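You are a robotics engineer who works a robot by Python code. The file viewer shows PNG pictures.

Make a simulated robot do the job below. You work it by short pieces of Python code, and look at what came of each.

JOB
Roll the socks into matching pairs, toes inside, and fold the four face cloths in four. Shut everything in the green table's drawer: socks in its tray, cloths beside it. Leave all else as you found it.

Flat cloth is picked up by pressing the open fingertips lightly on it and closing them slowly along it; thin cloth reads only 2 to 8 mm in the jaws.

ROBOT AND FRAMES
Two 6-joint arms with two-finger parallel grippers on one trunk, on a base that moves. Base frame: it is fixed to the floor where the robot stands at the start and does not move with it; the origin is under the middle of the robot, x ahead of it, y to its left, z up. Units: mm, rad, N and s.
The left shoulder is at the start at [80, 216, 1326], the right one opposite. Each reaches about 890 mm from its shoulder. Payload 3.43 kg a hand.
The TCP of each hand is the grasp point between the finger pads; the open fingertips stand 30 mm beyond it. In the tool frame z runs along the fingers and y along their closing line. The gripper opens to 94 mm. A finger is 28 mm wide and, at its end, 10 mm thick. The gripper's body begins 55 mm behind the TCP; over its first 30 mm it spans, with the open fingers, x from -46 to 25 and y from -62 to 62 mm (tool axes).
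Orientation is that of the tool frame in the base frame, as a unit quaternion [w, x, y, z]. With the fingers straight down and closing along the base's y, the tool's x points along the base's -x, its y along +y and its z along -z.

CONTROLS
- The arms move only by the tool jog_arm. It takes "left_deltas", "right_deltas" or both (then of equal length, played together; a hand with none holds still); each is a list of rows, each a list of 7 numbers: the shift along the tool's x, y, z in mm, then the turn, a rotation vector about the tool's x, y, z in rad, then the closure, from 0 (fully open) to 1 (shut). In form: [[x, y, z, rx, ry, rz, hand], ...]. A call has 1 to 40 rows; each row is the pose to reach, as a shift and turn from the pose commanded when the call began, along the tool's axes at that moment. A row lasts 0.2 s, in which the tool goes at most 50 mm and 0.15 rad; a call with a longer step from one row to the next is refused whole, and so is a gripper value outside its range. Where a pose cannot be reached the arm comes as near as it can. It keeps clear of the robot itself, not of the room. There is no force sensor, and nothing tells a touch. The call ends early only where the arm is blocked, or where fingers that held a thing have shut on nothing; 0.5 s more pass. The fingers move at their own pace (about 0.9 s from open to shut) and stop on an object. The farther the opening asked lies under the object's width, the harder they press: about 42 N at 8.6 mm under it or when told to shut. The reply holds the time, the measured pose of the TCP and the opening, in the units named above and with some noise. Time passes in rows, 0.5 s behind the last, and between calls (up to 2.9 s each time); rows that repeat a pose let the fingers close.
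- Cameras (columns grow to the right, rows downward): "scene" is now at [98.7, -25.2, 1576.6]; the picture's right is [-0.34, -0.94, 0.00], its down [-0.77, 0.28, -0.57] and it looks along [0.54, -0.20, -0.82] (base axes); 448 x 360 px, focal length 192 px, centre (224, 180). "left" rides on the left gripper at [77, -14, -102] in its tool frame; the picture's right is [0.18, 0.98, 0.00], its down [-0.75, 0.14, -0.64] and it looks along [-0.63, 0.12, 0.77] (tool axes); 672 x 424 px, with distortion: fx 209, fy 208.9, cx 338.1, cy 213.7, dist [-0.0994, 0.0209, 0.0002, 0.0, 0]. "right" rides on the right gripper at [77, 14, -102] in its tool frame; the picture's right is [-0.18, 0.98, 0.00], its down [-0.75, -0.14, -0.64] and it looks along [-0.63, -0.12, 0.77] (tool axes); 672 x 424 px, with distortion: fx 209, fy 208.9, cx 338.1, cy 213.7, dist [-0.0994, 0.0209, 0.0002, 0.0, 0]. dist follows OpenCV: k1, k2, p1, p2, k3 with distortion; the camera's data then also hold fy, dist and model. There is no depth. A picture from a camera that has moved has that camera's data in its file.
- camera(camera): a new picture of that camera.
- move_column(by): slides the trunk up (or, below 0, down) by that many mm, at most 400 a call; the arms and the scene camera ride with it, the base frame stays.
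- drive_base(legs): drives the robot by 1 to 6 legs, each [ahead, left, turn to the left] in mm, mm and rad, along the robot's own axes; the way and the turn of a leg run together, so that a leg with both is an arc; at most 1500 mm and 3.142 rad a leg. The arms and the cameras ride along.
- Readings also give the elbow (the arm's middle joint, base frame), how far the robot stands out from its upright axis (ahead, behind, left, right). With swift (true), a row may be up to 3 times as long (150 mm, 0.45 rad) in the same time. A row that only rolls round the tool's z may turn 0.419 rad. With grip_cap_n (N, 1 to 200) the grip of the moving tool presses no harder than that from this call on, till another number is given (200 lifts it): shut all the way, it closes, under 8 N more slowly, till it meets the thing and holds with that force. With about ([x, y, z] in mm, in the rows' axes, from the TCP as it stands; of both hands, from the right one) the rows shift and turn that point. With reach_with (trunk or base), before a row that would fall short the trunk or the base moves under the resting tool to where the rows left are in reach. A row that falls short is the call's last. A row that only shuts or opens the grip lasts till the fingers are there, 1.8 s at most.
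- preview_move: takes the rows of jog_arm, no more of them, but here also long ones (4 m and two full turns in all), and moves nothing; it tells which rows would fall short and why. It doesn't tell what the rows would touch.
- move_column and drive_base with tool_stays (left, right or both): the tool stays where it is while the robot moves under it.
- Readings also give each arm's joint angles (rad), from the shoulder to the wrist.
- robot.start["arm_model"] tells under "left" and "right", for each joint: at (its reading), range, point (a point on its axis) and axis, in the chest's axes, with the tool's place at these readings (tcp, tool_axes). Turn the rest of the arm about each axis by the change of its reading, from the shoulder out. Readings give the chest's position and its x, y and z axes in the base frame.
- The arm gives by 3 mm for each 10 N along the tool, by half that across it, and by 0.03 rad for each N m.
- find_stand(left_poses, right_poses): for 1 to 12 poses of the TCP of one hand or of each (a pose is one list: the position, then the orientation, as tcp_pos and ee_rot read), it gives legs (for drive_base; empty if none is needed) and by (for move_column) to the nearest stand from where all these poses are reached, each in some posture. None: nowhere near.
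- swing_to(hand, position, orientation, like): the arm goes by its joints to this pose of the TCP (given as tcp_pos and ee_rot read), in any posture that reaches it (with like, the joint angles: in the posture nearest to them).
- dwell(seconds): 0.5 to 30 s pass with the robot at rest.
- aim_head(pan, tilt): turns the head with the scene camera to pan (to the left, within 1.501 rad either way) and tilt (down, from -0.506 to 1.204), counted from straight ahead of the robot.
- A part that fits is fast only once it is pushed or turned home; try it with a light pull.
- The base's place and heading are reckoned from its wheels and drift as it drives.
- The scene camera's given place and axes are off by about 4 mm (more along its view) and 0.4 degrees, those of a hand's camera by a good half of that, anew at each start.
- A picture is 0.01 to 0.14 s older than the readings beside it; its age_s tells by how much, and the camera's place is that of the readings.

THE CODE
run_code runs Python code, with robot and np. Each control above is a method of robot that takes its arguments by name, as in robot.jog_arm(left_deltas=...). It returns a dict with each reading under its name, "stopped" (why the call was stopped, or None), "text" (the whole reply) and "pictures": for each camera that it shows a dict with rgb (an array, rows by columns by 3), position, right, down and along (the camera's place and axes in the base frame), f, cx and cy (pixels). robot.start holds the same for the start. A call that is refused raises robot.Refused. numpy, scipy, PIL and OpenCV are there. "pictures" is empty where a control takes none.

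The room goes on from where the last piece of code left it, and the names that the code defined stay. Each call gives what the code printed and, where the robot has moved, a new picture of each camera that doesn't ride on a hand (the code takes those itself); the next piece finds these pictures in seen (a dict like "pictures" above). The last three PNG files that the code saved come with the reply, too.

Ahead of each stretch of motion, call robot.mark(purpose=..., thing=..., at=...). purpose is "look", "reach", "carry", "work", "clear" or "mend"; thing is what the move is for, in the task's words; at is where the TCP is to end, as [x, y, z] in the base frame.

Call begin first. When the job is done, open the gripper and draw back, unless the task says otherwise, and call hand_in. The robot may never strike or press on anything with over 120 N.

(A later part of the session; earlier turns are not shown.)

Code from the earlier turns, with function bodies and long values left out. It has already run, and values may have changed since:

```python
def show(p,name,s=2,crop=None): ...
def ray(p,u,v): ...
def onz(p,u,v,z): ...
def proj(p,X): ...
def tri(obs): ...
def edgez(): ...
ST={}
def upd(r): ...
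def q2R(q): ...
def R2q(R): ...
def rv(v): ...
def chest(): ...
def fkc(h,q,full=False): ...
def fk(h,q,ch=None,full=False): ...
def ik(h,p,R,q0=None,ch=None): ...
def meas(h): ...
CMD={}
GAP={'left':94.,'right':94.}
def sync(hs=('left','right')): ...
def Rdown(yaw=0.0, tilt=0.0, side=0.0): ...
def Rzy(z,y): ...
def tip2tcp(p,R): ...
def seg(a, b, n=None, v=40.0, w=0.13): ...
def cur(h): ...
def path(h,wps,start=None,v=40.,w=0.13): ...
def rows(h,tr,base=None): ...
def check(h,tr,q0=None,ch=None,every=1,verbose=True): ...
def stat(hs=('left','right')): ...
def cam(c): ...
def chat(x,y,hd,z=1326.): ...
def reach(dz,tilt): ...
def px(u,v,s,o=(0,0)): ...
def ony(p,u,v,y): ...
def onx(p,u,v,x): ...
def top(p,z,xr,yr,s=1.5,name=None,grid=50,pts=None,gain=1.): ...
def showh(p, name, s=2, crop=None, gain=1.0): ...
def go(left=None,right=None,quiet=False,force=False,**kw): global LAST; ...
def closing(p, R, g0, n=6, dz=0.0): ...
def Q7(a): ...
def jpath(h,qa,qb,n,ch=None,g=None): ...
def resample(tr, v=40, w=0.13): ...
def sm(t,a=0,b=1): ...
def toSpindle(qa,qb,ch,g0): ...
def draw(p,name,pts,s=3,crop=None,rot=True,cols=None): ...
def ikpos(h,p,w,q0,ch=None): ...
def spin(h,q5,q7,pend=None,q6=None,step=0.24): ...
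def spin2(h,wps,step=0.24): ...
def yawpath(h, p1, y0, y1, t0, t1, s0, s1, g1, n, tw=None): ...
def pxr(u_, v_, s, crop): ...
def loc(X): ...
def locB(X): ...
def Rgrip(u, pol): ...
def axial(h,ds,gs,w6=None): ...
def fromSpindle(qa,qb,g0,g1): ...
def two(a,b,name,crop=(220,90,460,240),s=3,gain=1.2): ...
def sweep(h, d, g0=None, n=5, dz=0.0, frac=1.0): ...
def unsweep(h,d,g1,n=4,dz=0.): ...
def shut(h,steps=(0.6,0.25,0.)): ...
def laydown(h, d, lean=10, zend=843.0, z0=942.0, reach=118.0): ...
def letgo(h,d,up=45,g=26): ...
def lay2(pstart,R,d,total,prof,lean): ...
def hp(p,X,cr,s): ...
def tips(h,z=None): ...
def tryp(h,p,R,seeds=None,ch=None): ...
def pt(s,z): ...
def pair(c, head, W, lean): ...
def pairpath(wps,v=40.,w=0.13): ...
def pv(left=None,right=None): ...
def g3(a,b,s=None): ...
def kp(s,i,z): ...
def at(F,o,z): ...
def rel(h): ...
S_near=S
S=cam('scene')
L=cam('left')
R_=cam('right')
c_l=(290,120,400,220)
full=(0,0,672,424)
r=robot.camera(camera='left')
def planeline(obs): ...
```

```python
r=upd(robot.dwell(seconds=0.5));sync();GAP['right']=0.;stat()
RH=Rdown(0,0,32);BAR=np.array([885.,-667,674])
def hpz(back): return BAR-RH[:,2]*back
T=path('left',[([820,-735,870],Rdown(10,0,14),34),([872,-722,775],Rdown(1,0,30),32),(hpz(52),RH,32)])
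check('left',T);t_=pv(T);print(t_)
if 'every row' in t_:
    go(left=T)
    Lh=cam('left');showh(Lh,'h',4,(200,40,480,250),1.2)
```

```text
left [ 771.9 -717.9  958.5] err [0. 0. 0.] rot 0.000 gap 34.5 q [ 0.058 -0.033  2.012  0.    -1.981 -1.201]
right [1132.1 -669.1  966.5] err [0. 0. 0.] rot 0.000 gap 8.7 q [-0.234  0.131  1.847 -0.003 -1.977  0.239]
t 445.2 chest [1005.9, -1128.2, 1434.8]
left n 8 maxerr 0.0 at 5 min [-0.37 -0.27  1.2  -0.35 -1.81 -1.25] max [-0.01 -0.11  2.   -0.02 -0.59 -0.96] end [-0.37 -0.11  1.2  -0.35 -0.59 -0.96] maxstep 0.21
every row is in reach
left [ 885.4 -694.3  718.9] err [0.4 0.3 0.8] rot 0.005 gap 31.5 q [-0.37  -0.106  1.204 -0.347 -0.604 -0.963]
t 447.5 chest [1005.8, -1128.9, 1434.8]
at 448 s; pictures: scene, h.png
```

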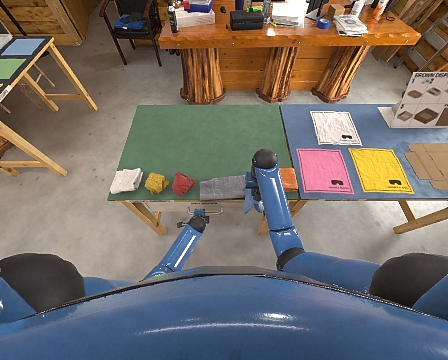

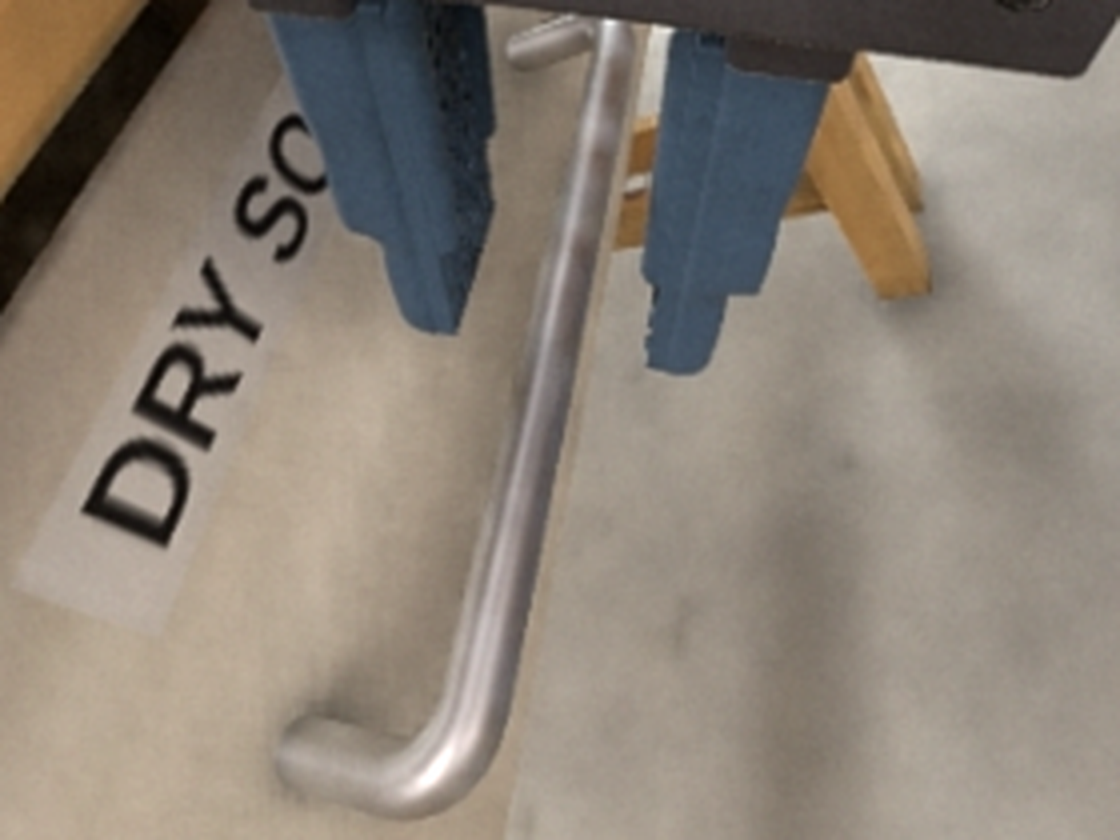

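```python
ch2=(200,40,480,250)
obs=[(Lh,pxr(478,680,4,ch2),pxr(610,80,4,ch2)),(L,pxr(425,612,8,c_l),pxr(650,312,8,c_l)),(S,px(190,296,16,(180,195)),px(610,290,16,(180,195)))]
print(planeline(obs),planeline(obs[:2]),planeline([obs[0],obs[2]]))
print('root',tri([(Lh,*pxr(295,752,4,ch2)),(L,*pxr(272,574,8,c_l)),(S,*px(138,192,16,(180,195)))]))
print('corner',tri([(Lh,*pxr(440,778,4,ch2)),(L,*pxr(385,635,8,c_l))]))
print('root2',tri([(Lh,*pxr(515,52,4,ch2)),(L,*pxr(660,98,8,c_l)),(S,*px(672,182,16,(180,195)))]))
p,R=CMD['left']
for y,z in((-667,674),(-665,670),(-663,667),(-669,678)):
    print(y,z,np.round(hp(Lh,[885,y,z],ch2,4)),np.round(hp(Lh,[830,y,z],ch2,4)),(R.T@(np.array([885,y,z])-p)).round(1))
```

```text
[array([ 830. , -667. ,  676.6]), array([ 880. , -666.5,  676. ]), array([ 950. , -665.8,  675.2])] [array([ 830. , -666.9,  676.6]), array([ 880. , -666.9,  676.4]), array([ 950. , -666.8,  676.1])] [array([ 830. , -667.2,  676.8]), array([ 880. , -665.6,  674.8]), array([ 950. , -663.5,  671.9])]
root (array([ 806.5, -630.3,  676.1]), [0.4, 1.1, 1.3])
corner (array([ 809. , -663.5,  677.2]), [1.3, 1.3])
root2 (array([ 991. , -624.6,  669. ]), [1.8, 3.9, 2.5])
-667 674 [564. 340.] [501. 634.] [-0. -0. 52.]
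-665 670 [566. 351.] [505. 639.] [-0.  -0.4 56.5]
-663 667 [566. 358.] [506. 642.] [-0.  -0.3 60.1]
-669 678 [562. 330.] [497. 629.] [-0.   0.4 47.5]
at 448 s; pictures: none, as the robot has not moved
```

```python
BAR=np.array([885.,-666.5,676])
go(left=path('left',[(hpz(32),RH,25,1),(hpz(13),RH,24,2),(None,None,0.,1),(None,None,0.,1)]))
robot.mark(purpose='work',thing="green table's drawer: pull open",at=[885,-850,687])
p,R=CMD['left']
for dd in(150,170,190,210,230): print(dd,pv([(p+[0,-dd*k/8,0],R,0.) for k in range(1,9)])[:160])
go(left=[(p+[0,-6,0],R,0.),(p+[0,-16,0],R,0.),(p+[0,-30,0],R,0.)])
Lh=cam('left');showh(Lh,'h',2,None,1.2)
```

```text
left [ 885.4 -671.4  688.4] err [0.4 2.  1.4] rot 0.011 gap 11.7 q [-0.342  0.019  0.946 -0.419 -0.461 -0.894]
t 449.7 chest [1005.9, -1128.1, 1434.8]
150 every row is in reach
170 every row is in reach
190 every row is in reach
210 every row is in reach
230 left hand would fall short: row 8 (row 8: the arm would meet the robot's body; short by 15.0 mm and 0.0 rad; no clear posture reaches the last pose from here; i
left [ 885.5 -695.5  688.4] err [0.5 7.9 1.4] rot 0.014 gap 11.7 q [-0.377 -0.052  1.023 -0.461 -0.475 -0.826]
t 450.8 chest [1005.7, -1127.0, 1434.9]
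at 452 s; pictures: scene, h.png
```

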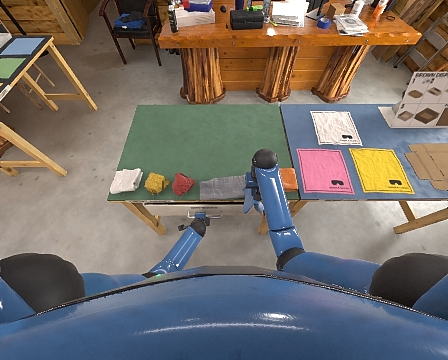

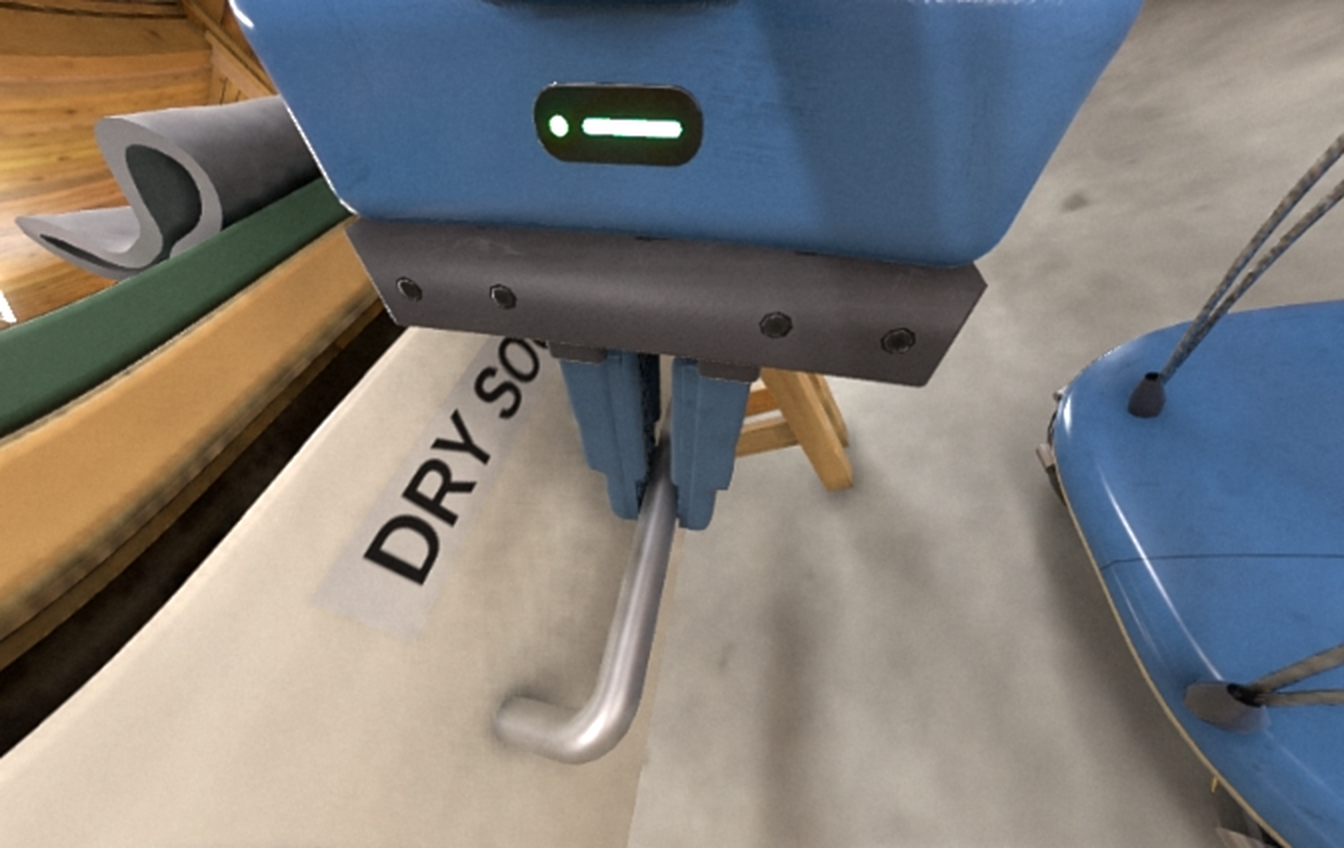

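```python
p,R=CMD['left']
T=[(p+[0,-dd,0],R,0.) for dd in(14,34,58,82,106,130,152,170,180)]
go(left=T)
S=cam('scene');Lh=cam('left');R_=cam('right')
show(S,'s',6,(130,150,310,270))
showh(R_,'h',2,None,1.2);showh(Lh,'h2',2,None,1.2)
```

```text
left [ 886.3 -877.   688.5] err [1.3 6.4 1.5] rot 0.020 gap 11.7 q [-1.03  -0.41   1.309 -0.768 -0.749  0.009]
t 453.7 chest [1005.8, -1126.5, 1434.9]
at 454 s; pictures: scene, s.png, h.png, h2.png
```

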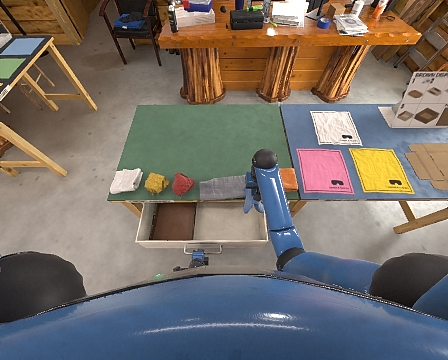

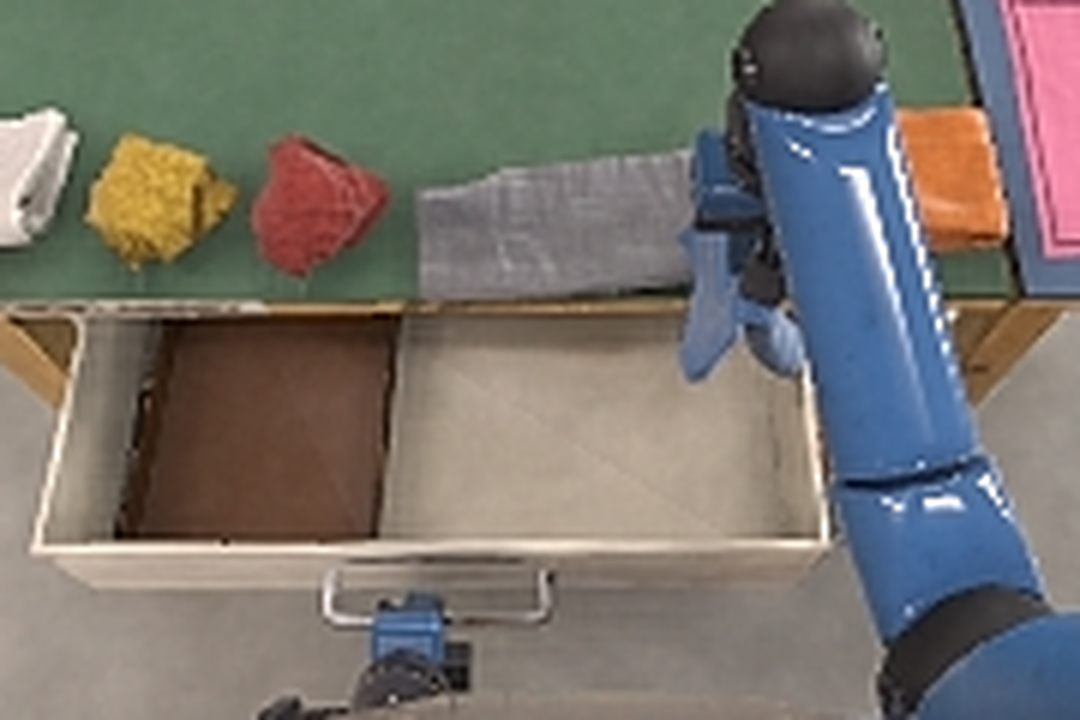

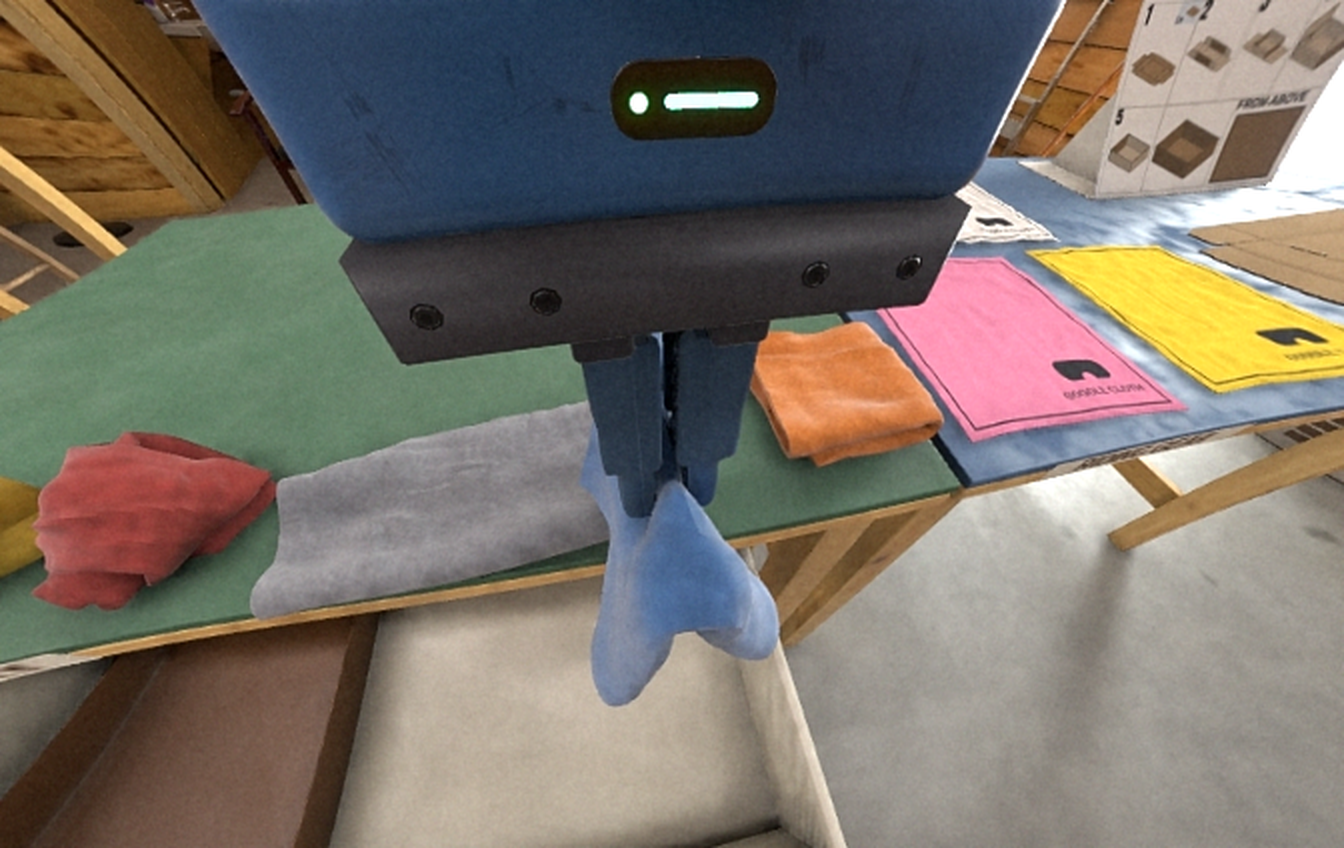

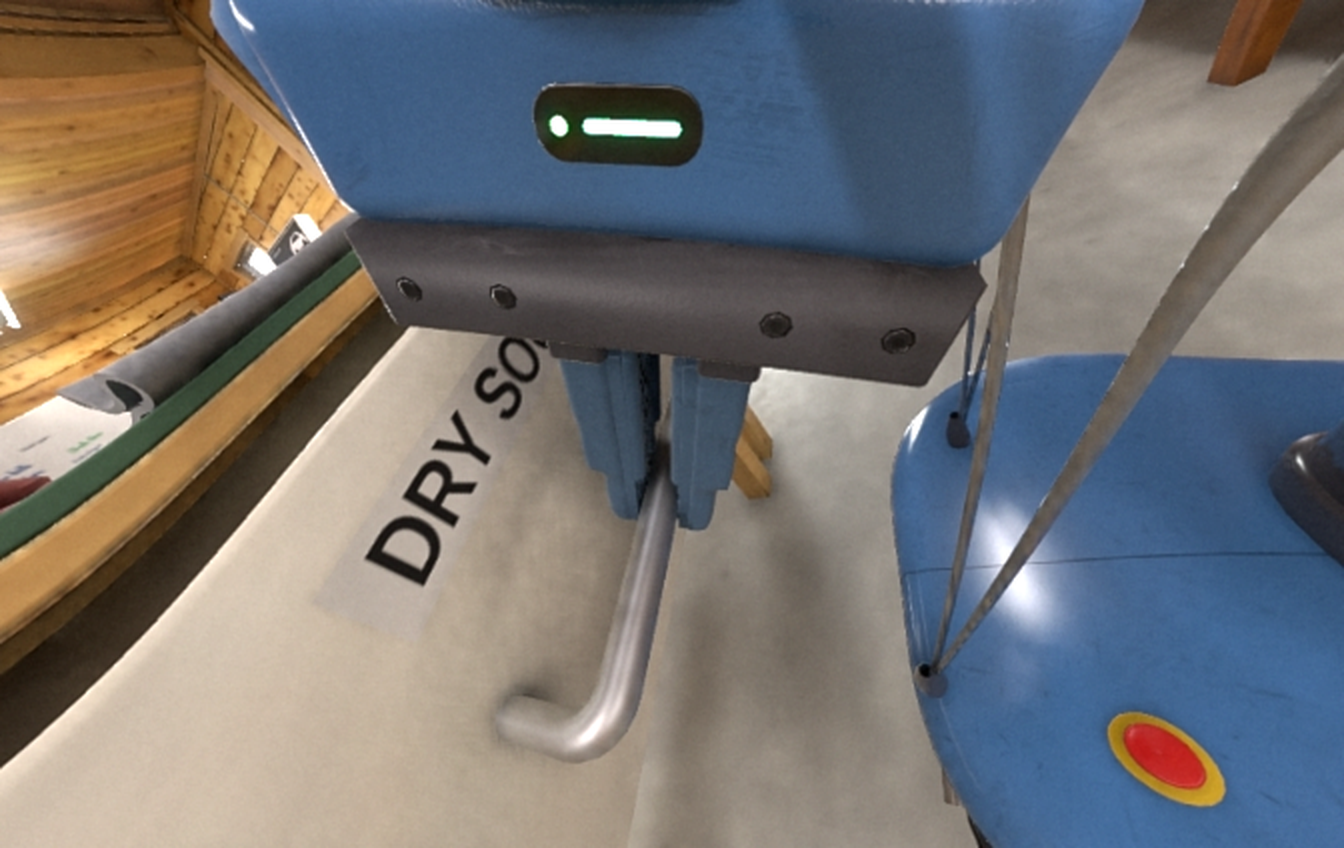

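```python
c_s=(130,190,280,255)
show(S,'s',9,c_s)
show(R_,'h',2,None);showh(R_,'h',3,(220,0,672,200),1.2)
# stays: left front pair, seen from two places
a1=planeline
def line3(obs):
    A=[];b=[]
    for p_,uv1,uv2 in obs:
        o,d1=ray(p_,*uv1);o,d2=ray(p_,*uv2);n_=np.cross(d1,d2);n_/=np.linalg.norm(n_);A.append(n_);b.append(n_@o)
    A=np.array(A);b=np.array(b)
    return [np.r_[np.linalg.lstsq(A[:,:2],b-A[:,2]*z,rcond=None)[0],z].round() for z in(300,600,675,755,900)]
f2=lambda u,v:pxr(u,v,2,full)
print('anchor',tri([(Lh,*f2(930,672)),(L,*f2(810,690))]),tri([(Lh,*f2(958,418)),(L,*f2(903,577))]))
for a in((f2(932,660),f2(1015,210)),(f2(940,660),f2(1290,130))):
    for b in((f2(820,691),f2(1330,572)),(f2(820,693),f2(1330,738))):
        print(line3([(Lh,*a),(L,*b)]))
```

```text
anchor (array([ 900.3, -908.9,  301.3]), [0.6, 0.6]) (array([1169. , -981.3,  306.3]), [3.3, 3.3])
[array([ 890., -904.,  300.]), array([ 933., -967.,  600.]), array([ 944., -982.,  675.]), array([ 956., -999.,  755.]), array([  976., -1029.,   900.])]
[array([ 896., -906.,  300.]), array([ 877., -945.,  600.]), array([ 872., -955.,  675.]), array([ 867., -966.,  755.]), array([ 858., -984.,  900.])]
[array([ 881., -894.,  300.]), array([ 1121., -1159.,   600.]), array([ 1181., -1225.,   675.]), array([ 1246., -1296.,   755.]), array([ 1362., -1424.,   900.])]
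[array([ 896., -907.,  300.]), array([ 894., -975.,  600.]), array([ 894., -992.,  675.]), array([  893., -1010.,   755.]), array([  892., -1043.,   900.])]
at 454 s; pictures: s.png, h.png
```

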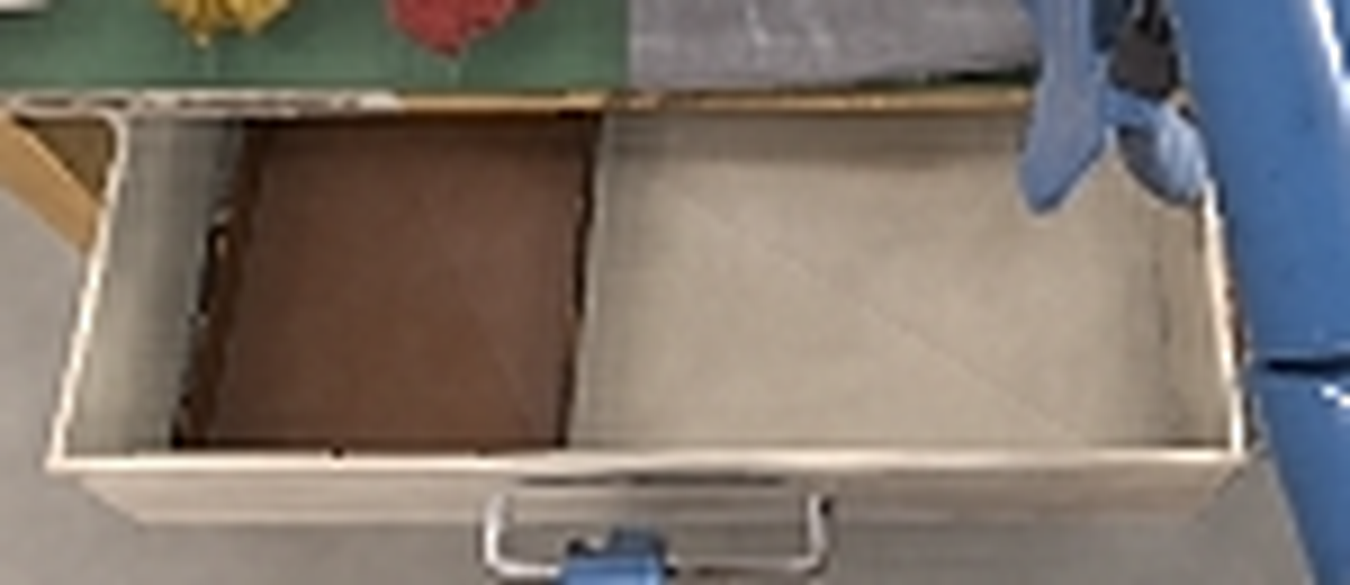

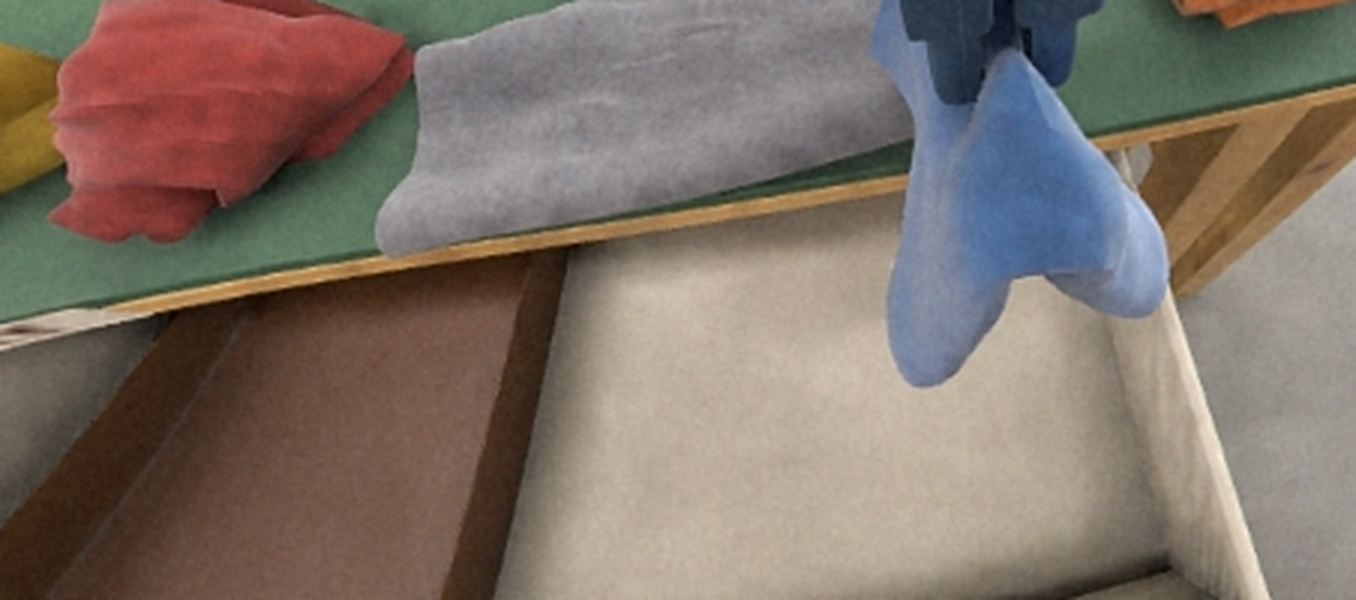

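```python
def lineY(obs,ys=(-800,-650)):
    A=[];b=[]
    for p_,uv1,uv2 in obs:
        o,d1=ray(p_,*uv1);o,d2=ray(p_,*uv2);n_=np.cross(d1,d2);n_/=np.linalg.norm(n_);A.append(n_);b.append(n_@o)
    A=np.array(A);b=np.array(b);out=[]
    for y in ys:
        s=np.linalg.lstsq(A[:,[0,2]],b-A[:,1]*y,rcond=None)[0];out.append([round(s[0]),y,round(s[1])])
    return out
fs=lambda u,v:px(u,v,9,c_s[:2]);fr=lambda u,v:pxr(u,v,3,(220,0,672,200))
print('right floor',lineY([(S,fs(1148,200),fs(1170,400)),(R_,fr(1108,320),fr(1168,560))]))
print('right top',lineY([(S,fs(1210,190),fs(1238,450)),(R_,fr(1165,310),fr(1262,595))]))
print('tray R bottom',lineY([(S,fs(605,120),fs(572,440)),(R_,fr(570,250),fr(495,595))]))
print('tray R top',lineY([(S,fs(592,120),fs(560,440)),(R_,fr(530,258),fr(443,595))]))
print('tray L top',lineY([(S,fs(248,122),fs(172,440)),(R_,fr(175,315),fr(0,525))]))
print('tray L bottom',lineY([(S,fs(272,125),fs(205,440)),(R_,fr(250,305),fr(50,595))]))
for z in(600,610,620):
    o,d=ray(R_,*fr(1168,565));print('floor corner',(o+d*(z-o[2])/d[2]).round())
for nm,uv in(('FL top',(52,465)),('FR top',(1240,460))):
    o,d=ray(S,*fs(*uv));print(nm,(o+d*(-836-o[1])/d[1]).round(),(o+d*(755-o[2])/d[2]).round())
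for nm,uv in(('FL bottom',(140,520)),('FR bottom',(1190,520))):
    o,d=ray(S,*fs(*uv));print(nm,(o+d*(-836-o[1])/d[1]).round())
# top edge of the front from the left camera
for uv in((410,330),(130,620)):
    o,d=ray(Lh,*f2(*uv));print('front top',(o+d*(-836-o[1])/d[1]).round())
for uv in((678,540),(632,840)):
    o,d=ray(Lh,*f2(*uv));print('front bottom',(o+d*(-836-o[1])/d[1]).round())
```

```text
right floor [[1075, -800, 1289], [1309, -650, 29]]
right top [[1226, -800, 676], [1245, -650, 590]]
tray R bottom [[839, -800, 622], [843, -650, 624]]
tray R top [[839, -800, 661], [842, -650, 662]]
tray L top [[614, -800, 659], [622, -650, 659]]
tray L bottom [[618, -800, 619], [625, -650, 623]]
floor corner [1201. -819.  600.]
floor corner [1199. -817.  610.]
floor corner [1197. -816.  620.]
FL top [ 598. -836.  770.] [ 591. -833.  755.]
FR top [1203. -836.  781.] [1209. -830.  755.]
FL bottom [ 591. -836.  623.]
FR bottom [1205. -836.  622.]
front top [ 884. -836.  754.]
front top [ 807. -836.  758.]
front bottom [ 890. -836.  615.]
front bottom [ 780. -836.  607.]
at 454 s; pictures: none, as the robot has not moved
```

```python
cands={}
def isp(v): return isinstance(v,dict) and 'rgb' in v and 'position' in v
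for k,v in list(globals().items()):
    if isp(v): cands[k]=v
    elif isinstance(v,dict):
        for k2,v2 in v.items():
            if isp(v2): cands[f'{k}.{k2}']=v2
for k,v in robot.start['pictures'].items(): cands['start.'+k]=v
for k,v in cands.items():
    o=np.array(v['position']);
    # can it see the drawer's side below the top?
    out=[]
    for X in([595,-350,640],[1205,-350,640],[900,-250,640]):
        X=np.array(X,float);t=(775-o[2])/(X[2]-o[2]) if abs(X[2]-o[2])>1 else -1;q=o+t*(X-o)
        vis=(t<0 or t>1 or not(420<q[0]<2300 and -640<q[1]<58))
        out.append(int(vis))
    if any(out): print(k,o.round(),out)
```

```text
Traceback (most recent call last):
  File "code133", line 7, in <module>
    for k2,v2 in v.items():
                 ~~~~~~~^^
RuntimeError: dictionary changed size during iteration
at 454 s; pictures: none, as the robot has not moved
```

```python
cands={}
for k,v in list(globals().items()):
    if k=='cands': continue
    if isp(v): cands[k]=v
    elif isinstance(v,dict):
        for k2,v2 in list(v.items()):
            if isp(v2): cands[f'{k}.{k2}']=v2
for k,v in robot.start['pictures'].items(): cands['start.'+k]=v
for k,v in cands.items():
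    o=np.array(v['position']);out=[]
    for X in([595,-350,640],[1205,-350,640],[900,-250,640]):
        X=np.array(X,float);t=(775-o[2])/(X[2]-o[2]) if abs(X[2]-o[2])>1 else -1;q=o+t*(X-o)
        out.append(int(t<0 or t>1 or not(420<q[0]<2300 and -640<q[1]<58)))
    if any(out): print(k,o.round(),out)
print(len(cands))
```

```text
P.left [ 811. -946.  766.] [1, 1, 1]
v.P.left [ 811. -946.  766.] [1, 1, 1]
v.Lh [ 811. -946.  766.] [1, 1, 1]
Lh [ 811. -946.  766.] [1, 1, 1]
41
at 454 s; pictures: none, as the robot has not moved
```

```python
robot.mark(purpose='work',thing="green table's drawer: pull fully open",at=[885,-970,687])
r=upd(robot.drive_base(legs=[[-92,0,0]],tool_stays='left'));print(r['stopped'],r['text'][:400])
r=upd(robot.dwell(seconds=0.5));stat()
print(ST['robot x, y, heading'])
```

```text
None time: 456.3
left_tcp_pos: [886.3, -876.8, 688.5]
left_ee_rot: [0.002, -0.003, 0.96, 0.281]
left_finger_gap: 11.7
left_joint angles: [-0.559, -0.262, 0.0, 1.216, -0.597, -0.536, -0.55]
left_elbow: [759.0, -1189.0, 1075.0]
right_tcp_pos: [1132.7, -761.1, 966.3]
right_ee_rot: [0.001, -0.704, 0.71, -0.002]
right_finger_gap: 8.7
right_joint angles: [-0.234, 0.131, 0.0, 1.847, -0.003, -1.977, 0.239]
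rig
left [ 886.3 -876.7  688.5] err [1.3 6.7 1.5] rot 0.013 gap 11.7 q [-0.557 -0.262  1.215 -0.592 -0.534 -0.553]
right [1133.  -761.2  966.6] err [  0.9 -92.1   0.1] rot 0.001 gap 8.7 q [-0.234  0.131  1.847 -0.003 -1.979  0.239]
t 457.3 chest [1006.0, -1220.1, 1434.8]
[1012.2, -1217.7, 1.564]
at 457 s; pictures: scene
```

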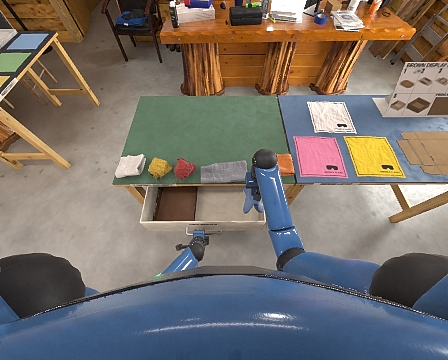

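```python
sync(('right',));GAP['right']=0.
y_start=meas('left')[0][1];tot=0
for k in range(5):
    p,R=CMD['left']
    go(left=[(p+[0,-9,0],R,0.),(p+[0,-18.4,0],R,0.)],quiet=True);tot+=18.4
    moved=y_start-meas('left')[0][1];print(round(tot,1),round(moved,1),ST['left_finger_gap'])
    if tot-moved>9: print('end stop');break
stat()
S=cam('scene');Lh=cam('left');R_=cam('right')
show(S,'s',7,(110,140,300,260))
showh(R_,'h',2,None,1.2)
```

```text
18.4 11.8 11.7
36.8 30.0 11.7
55.2 49.3 11.7
73.6 68.2 11.7
92.0 87.2 11.7
left [ 886.8 -963.9  688.5] err [ 1.8 11.5  1.5] rot 0.026 gap 11.7 q [-1.002 -0.405  1.302 -0.782 -0.726 -0.002]
right [1132.4 -760.4  966.1] err [-0.6  0.8 -0.5] rot 0.000 gap 8.7 q [-0.234  0.131  1.847 -0.003 -1.977  0.239]
t 461.2 chest [1005.2, -1218.8, 1435.0]
at 461 s; pictures: scene, s.png, h.png
```

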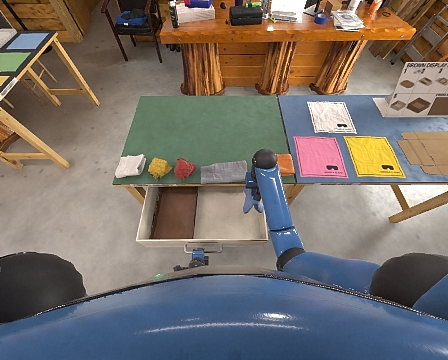

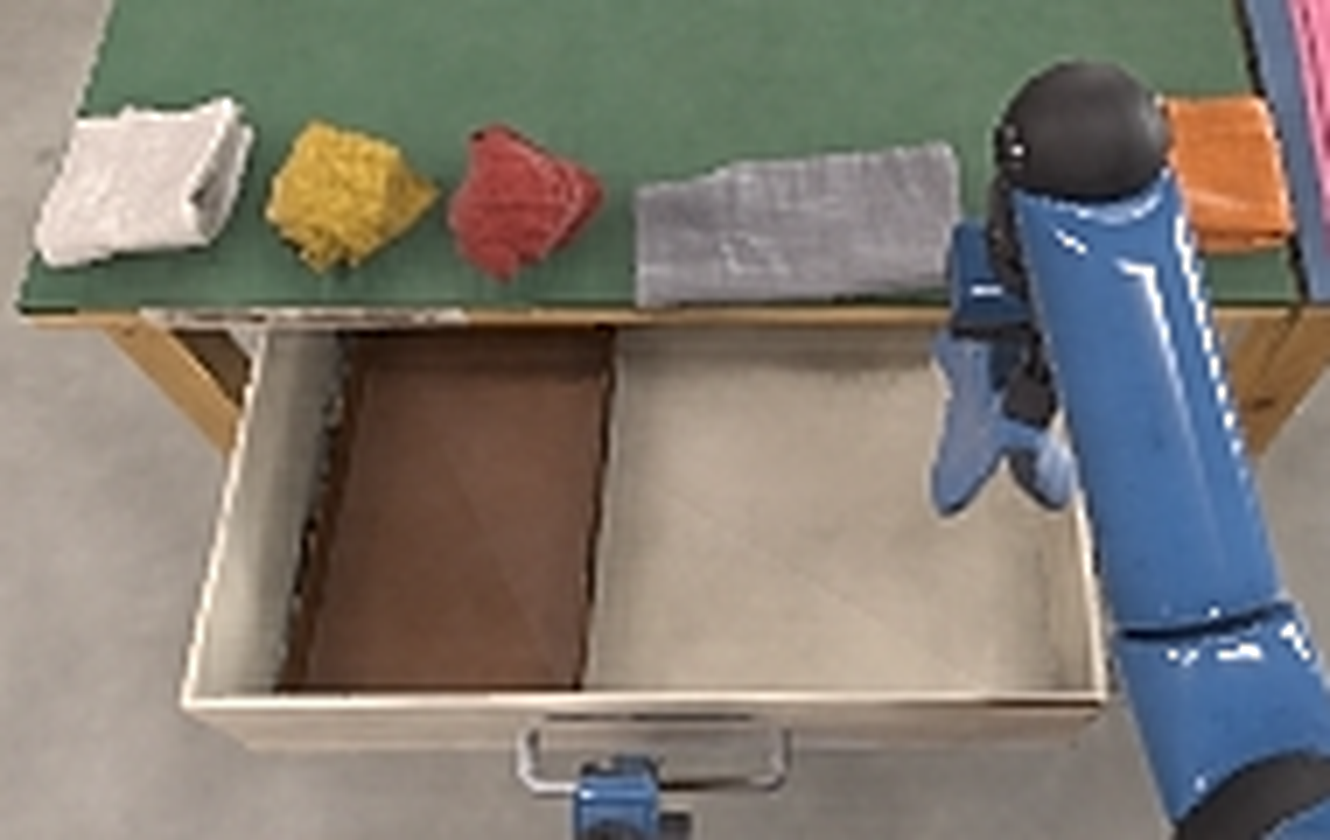

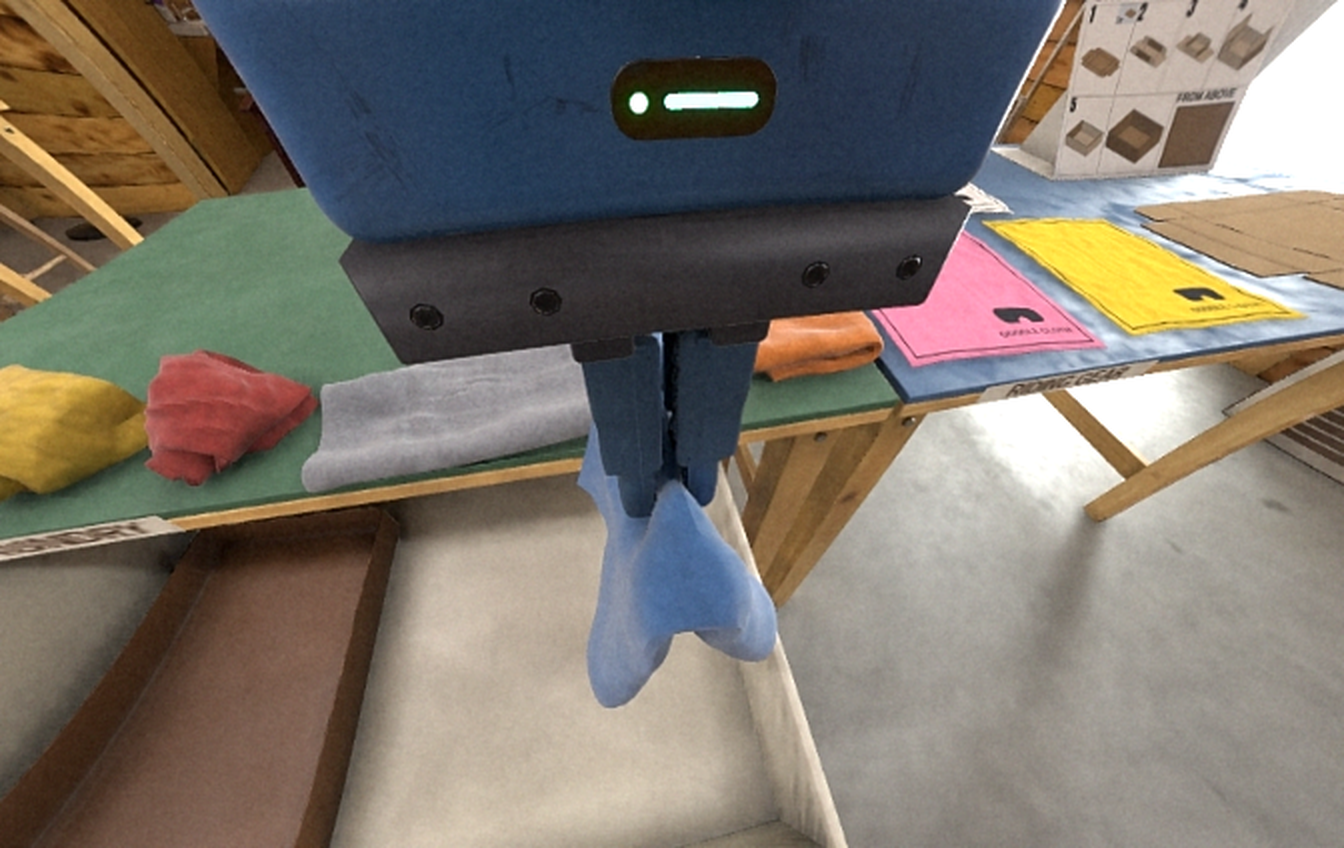

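```python
CMD['left']=(np.array([886.3,-968.8,688.5]),CMD['left'][1])
c0,C0=chest()
qL=np.array([0.1,0.2,0,1.4,0,-1.5,0]);qR=qL.copy()
tests=[('left','white',[497,-606,840],Rdown(180,0,-25),-1.2+2.4),('left','white up',[560,-640,962],Rdown(150,0,-10),0.8),('left','grey',[1005,-580,834],Rdown(96),0.5),('left','grey up',[1005,-600,960],Rdown(92),0.5),
('left','edge',[1030,-715,945],Rdown(90),0.5),('left','yellow',[650,-555,840],Rdown(90),0),('left','red',[795,-570,840],Rdown(90),0),('left','back end',[880,-700,670],Rdown(90,0,-10),0),('left','back start',[1045,-705,775],Rdown(90),0.5),('left','tray',[700,-720,665],Rdown(90),0),
('right','orange',[1362,-535,840],Rdown(90,0,22),0),('right','orange0',[1362,-535,836],Rdown(90,8,10),0),('right','orange up',[1300,-600,960],Rdown(90),0),('right','edge',[1200,-720,945],Rdown(90),0),('right','back start',[930,-705,775],Rdown(90),0.5),('right','back end',[1105,-700,670],Rdown(90,0,8),0)]
for cz in(1435,1410,1390,1370):
    ch=(np.array([1006,-1166.,cz]),C0);out=[]
    for h,nm,p,R,j6 in tests:
        q0=qL.copy();q0[6]=j6
        q,e=ik(h,np.array(p,float),R,q0,ch)
        if e>1: out.append((h[0],nm,round(e)))
    print(cz,out)
```

```text
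1435 [('r', 'orange', 25), ('r', 'back end', 4)]
1410 [('r', 'orange', 15)]
1390 [('r', 'orange', 7), ('r', 'edge', 10)]
1370 [('l', 'edge', 10), ('r', 'orange up', 3), ('r', 'edge', 21)]
at 461 s; pictures: none, as the robot has not moved
```

```python
for cx,cz in((1036,1410),(1036,1402),(1026,1402)):
    ch=(np.array([cx,-1166.,cz]),C0);out=[]
    for h,nm,p,R,j6 in tests:
        q0=qL.copy();q0[6]=j6
        q,e=ik(h,np.array(p,float),R,q0,ch)
        if e>1: out.append((h[0],nm,round(e)))
    print(cx,cz,out)
p,R=CMD['left'];p0=p+[0,4.5,0]
TL=[(p0,R,0.),(p0,R,26.),(p0+[0,-6,12],R,26.),(p0+[-8,-12,32],R,28.)]
TL+=path('left',[(p0+[-45,0,95],Rdown(10,0,24),40),([800,-860,880],Rdown(50,0,6),52),([800,-760,950],Rdown(85),52)],start=TL[-1])
check('left',TL);print(pv(TL))
```

```text
1036 1410 [('r', 'orange', 9)]
1036 1402 [('r', 'orange', 5), ('r', 'edge', 3)]
1026 1402 [('r', 'orange', 7), ('r', 'edge', 3)]
left n 17 maxerr 0.0 at 4 min [-1.02 -0.59  1.31 -0.74 -1.93 -0.72] max [-0.02  0.09  1.97 -0.   -0.71 -0.06] end [-0.02  0.09  1.85 -0.   -1.93 -0.06] maxstep 0.26
every row is in reach
at 461 s; pictures: scene
```

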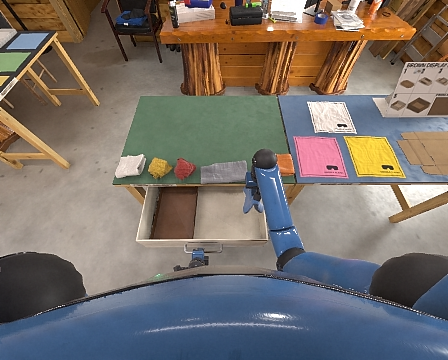

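```python
robot.mark(purpose='clear',thing="green table's drawer handle",at=[790,-740,955])
TL=[(p0,R,0.),(p0,R,26.),(p0+[0,-6,12],R,26.),(p0+[-8,-12,32],R,28.)]
TL+=path('left',[(p0+[-45,0,95],Rdown(10,0,24),40),([800,-860,880],Rdown(50,0,6),60),([775,-740,958],Rdown(85),90)],start=TL[-1])
go(left=TL)
robot.mark(purpose='carry',thing='blue face cloth: into the drawer beside the tray',at=[1100,-700,672])
r=upd(robot.drive_base(legs=[[54,-24,0]]));print(r['stopped'],ST['robot x, y, heading'])
r=upd(robot.move_column(by=-27));print(r['stopped']);sync();GAP['right']=0.;stat()
S=cam('scene');L=cam('left');R_=cam('right')
top(S,620,(560,1260),(-960,-540),1.8,'t')
showh(R_,'h',2,None,1.2);showh(L,'h2',2,None,1.15)
```

```text
left [ 773.8 -743.9  959.6] err [-1.2 -3.9  1.6] rot 0.010 gap 89.7 q [ 0.045  0.136  1.817  0.002 -1.946 -0.122]
t 465.8 chest [1005.6, -1219.7, 1434.8]
None [1029.9, -1166.5, 1.566]
None
left [ 799.1 -690.   933.4] err [0. 0. 0.] rot 0.000 gap 89.7 q [ 0.045  0.134  1.822  0.003 -1.944 -0.122]
right [1157.8 -706.8  940.1] err [0. 0. 0.] rot 0.000 gap 8.7 q [-0.234  0.131  1.847 -0.003 -1.979  0.237]
t 469.0 chest [1030.4, -1166.1, 1407.6]
at 470 s; pictures: scene, t.png, h.png, h2.png
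```

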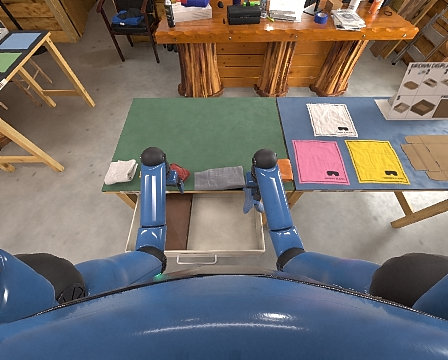

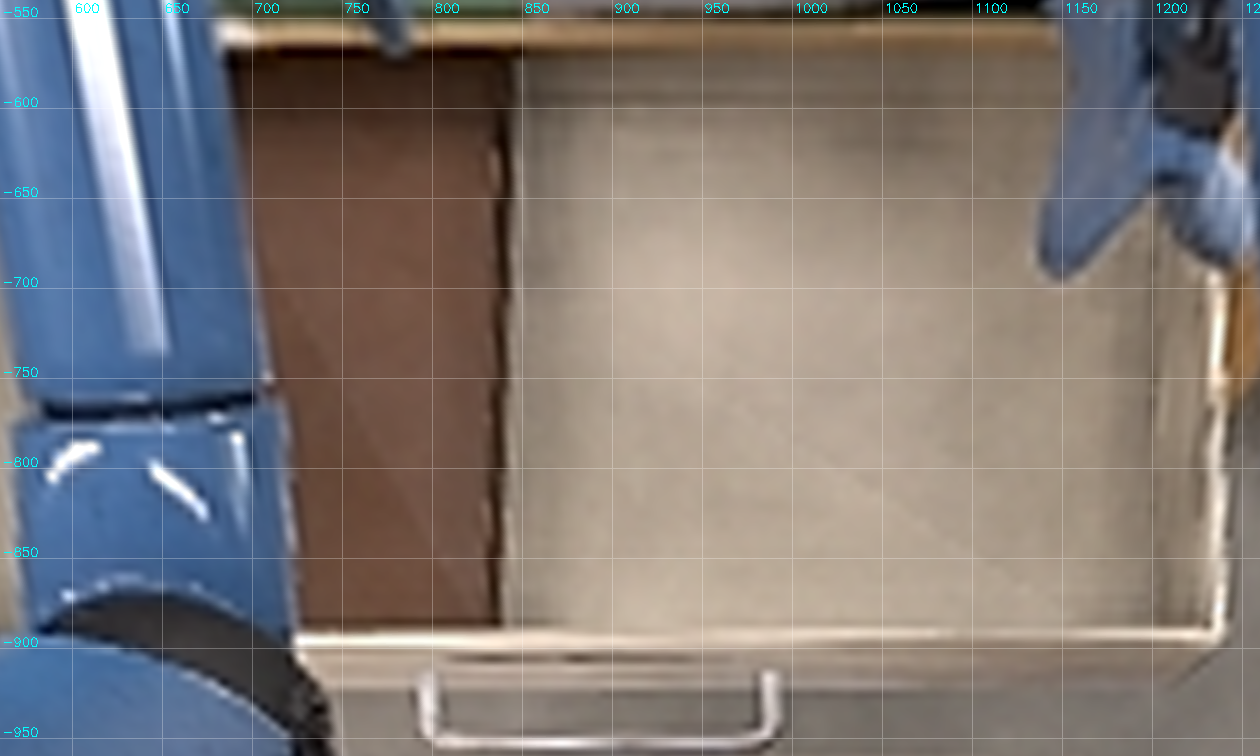

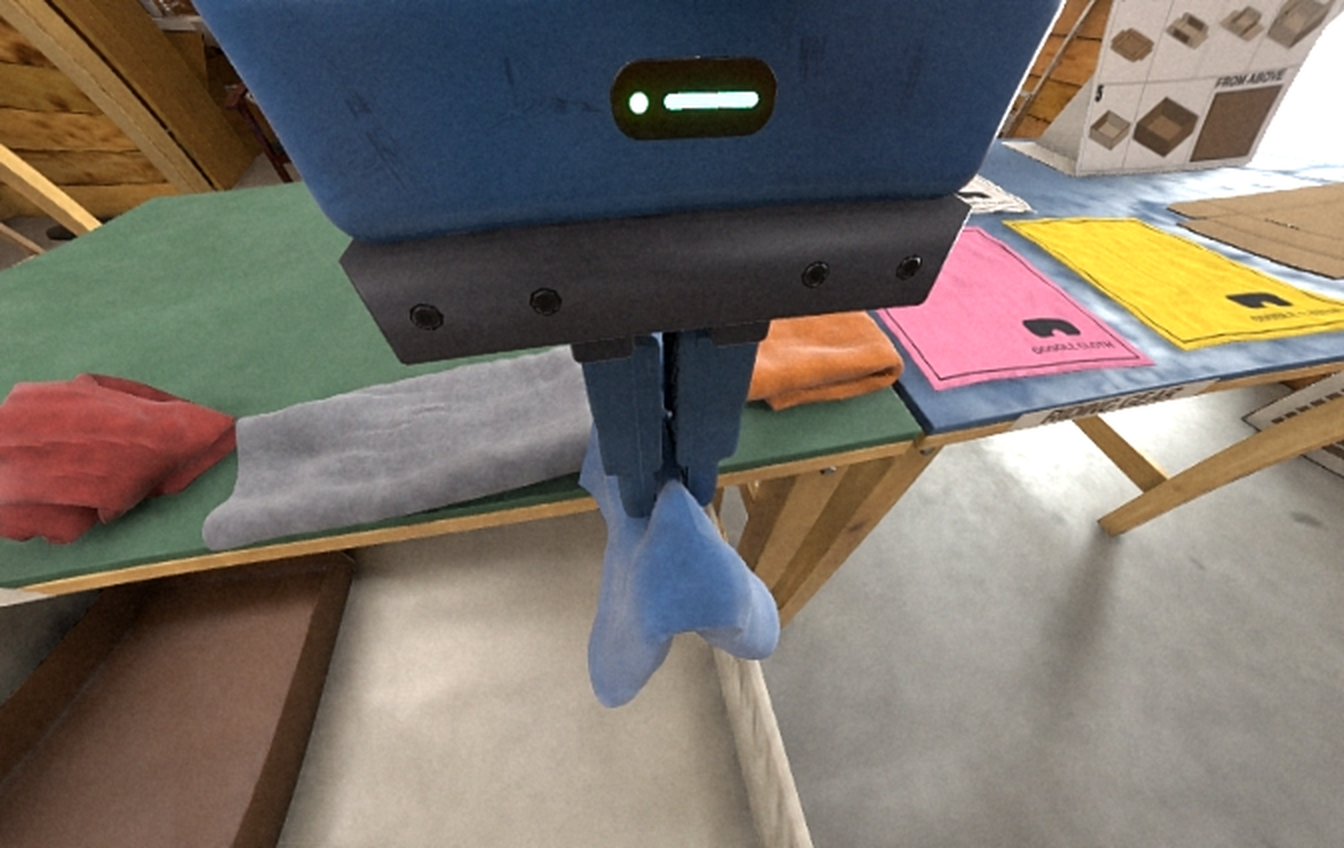

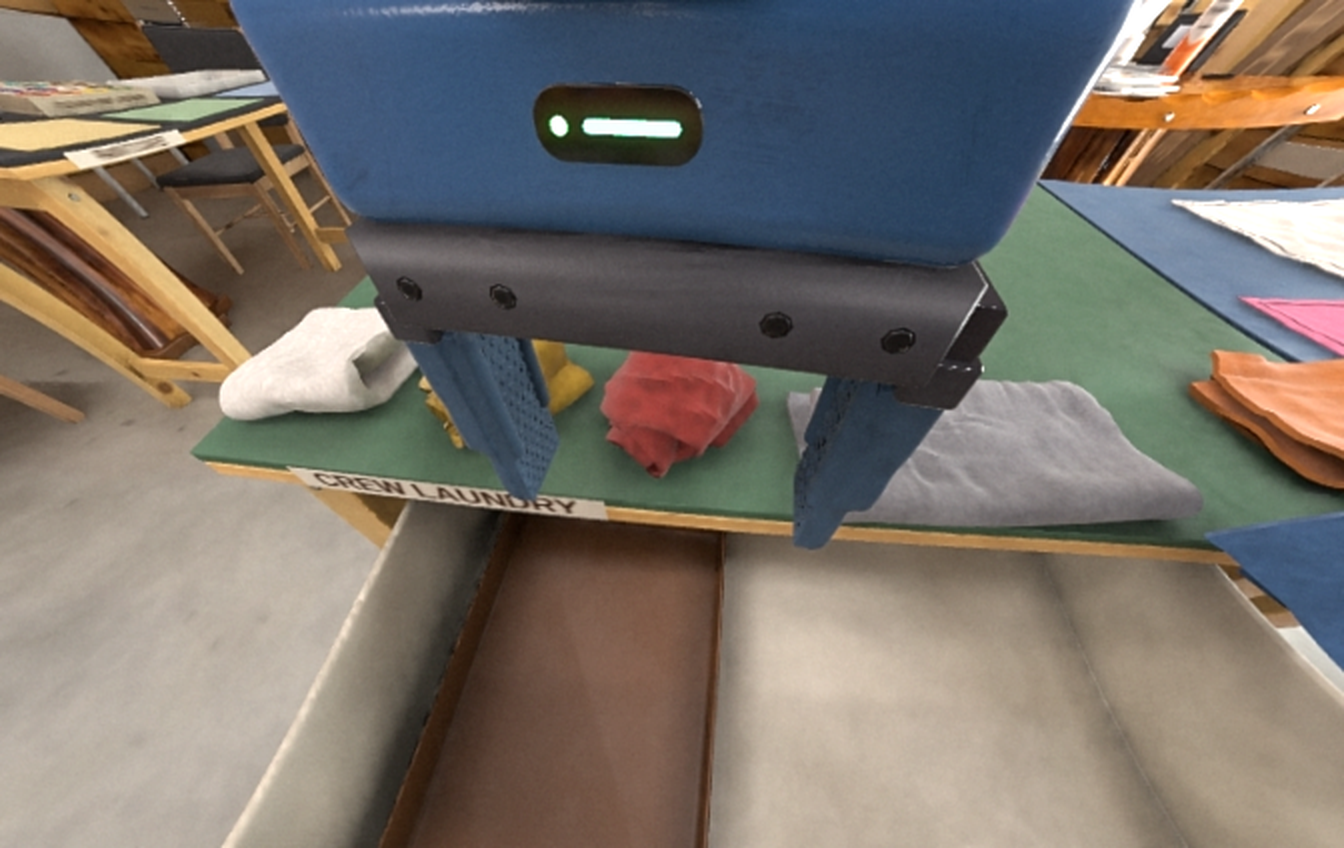

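```python
print('right floor',lineY([(L,f2(1045,560),f2(1180,840)),(R_,f2(716,680),f2(742,840))]))
print('right top',lineY([(L,f2(1225,575),f2(1340,690)),(R_,f2(756,690),f2(808,840))]))
print('tray R top',lineY([(L,f2(722,540),f2(706,840)),(R_,f2(325,570),f2(230,840))]))
print('tray R bottom',lineY([(S,proj(S,np.array([846,-620,620.])),proj(S,np.array([841,-880,620.]))),(R_,f2(353,580),f2(279,840))]))
print('left top',lineY([(L,f2(410,507),f2(228,840)),(R_,f2(40,600),f2(0,628))]))
for uv in((300,478-14),(620,505),(900,532),(1200,549)):
    o,d=ray(L,*f2(*uv));print('table edge',(o+d*(798-o[2])/d[2]).round())
for uv in((200,565),(500,510),(900,443)):
    o,d=ray(R_,*f2(*uv));print('table edge R',(o+d*(798-o[2])/d[2]).round())
top(S,757,(560,1260),(-980,-600),1.8,'t')
top(L,835,(560,900),(-660,-460),3.5,'t2',gain=1.15)
top(R_,835,(690,900),(-660,-460),3.5,'t3',gain=1.15)
```

```text
right floor [[1192, -800, 623], [1204, -650, 615]]
right top [[1203, -800, 760], [1190, -650, 767]]
tray R top [[840, -800, 664], [843, -650, 661]]
tray R bottom [[843, -800, 622], [845, -650, 619]]
left top [[557, -800, 704], [506, -650, 635]]
table edge [ 528. -641.  798.]
table edge [ 766. -643.  798.]
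table edge [ 942. -645.  798.]
table edge [1143. -642.  798.]
table edge R [ 866. -646.  798.]
table edge R [1060. -638.  798.]
table edge R [1350. -639.  798.]
at 470 s; pictures: t.png, t2.png, t3.png
```

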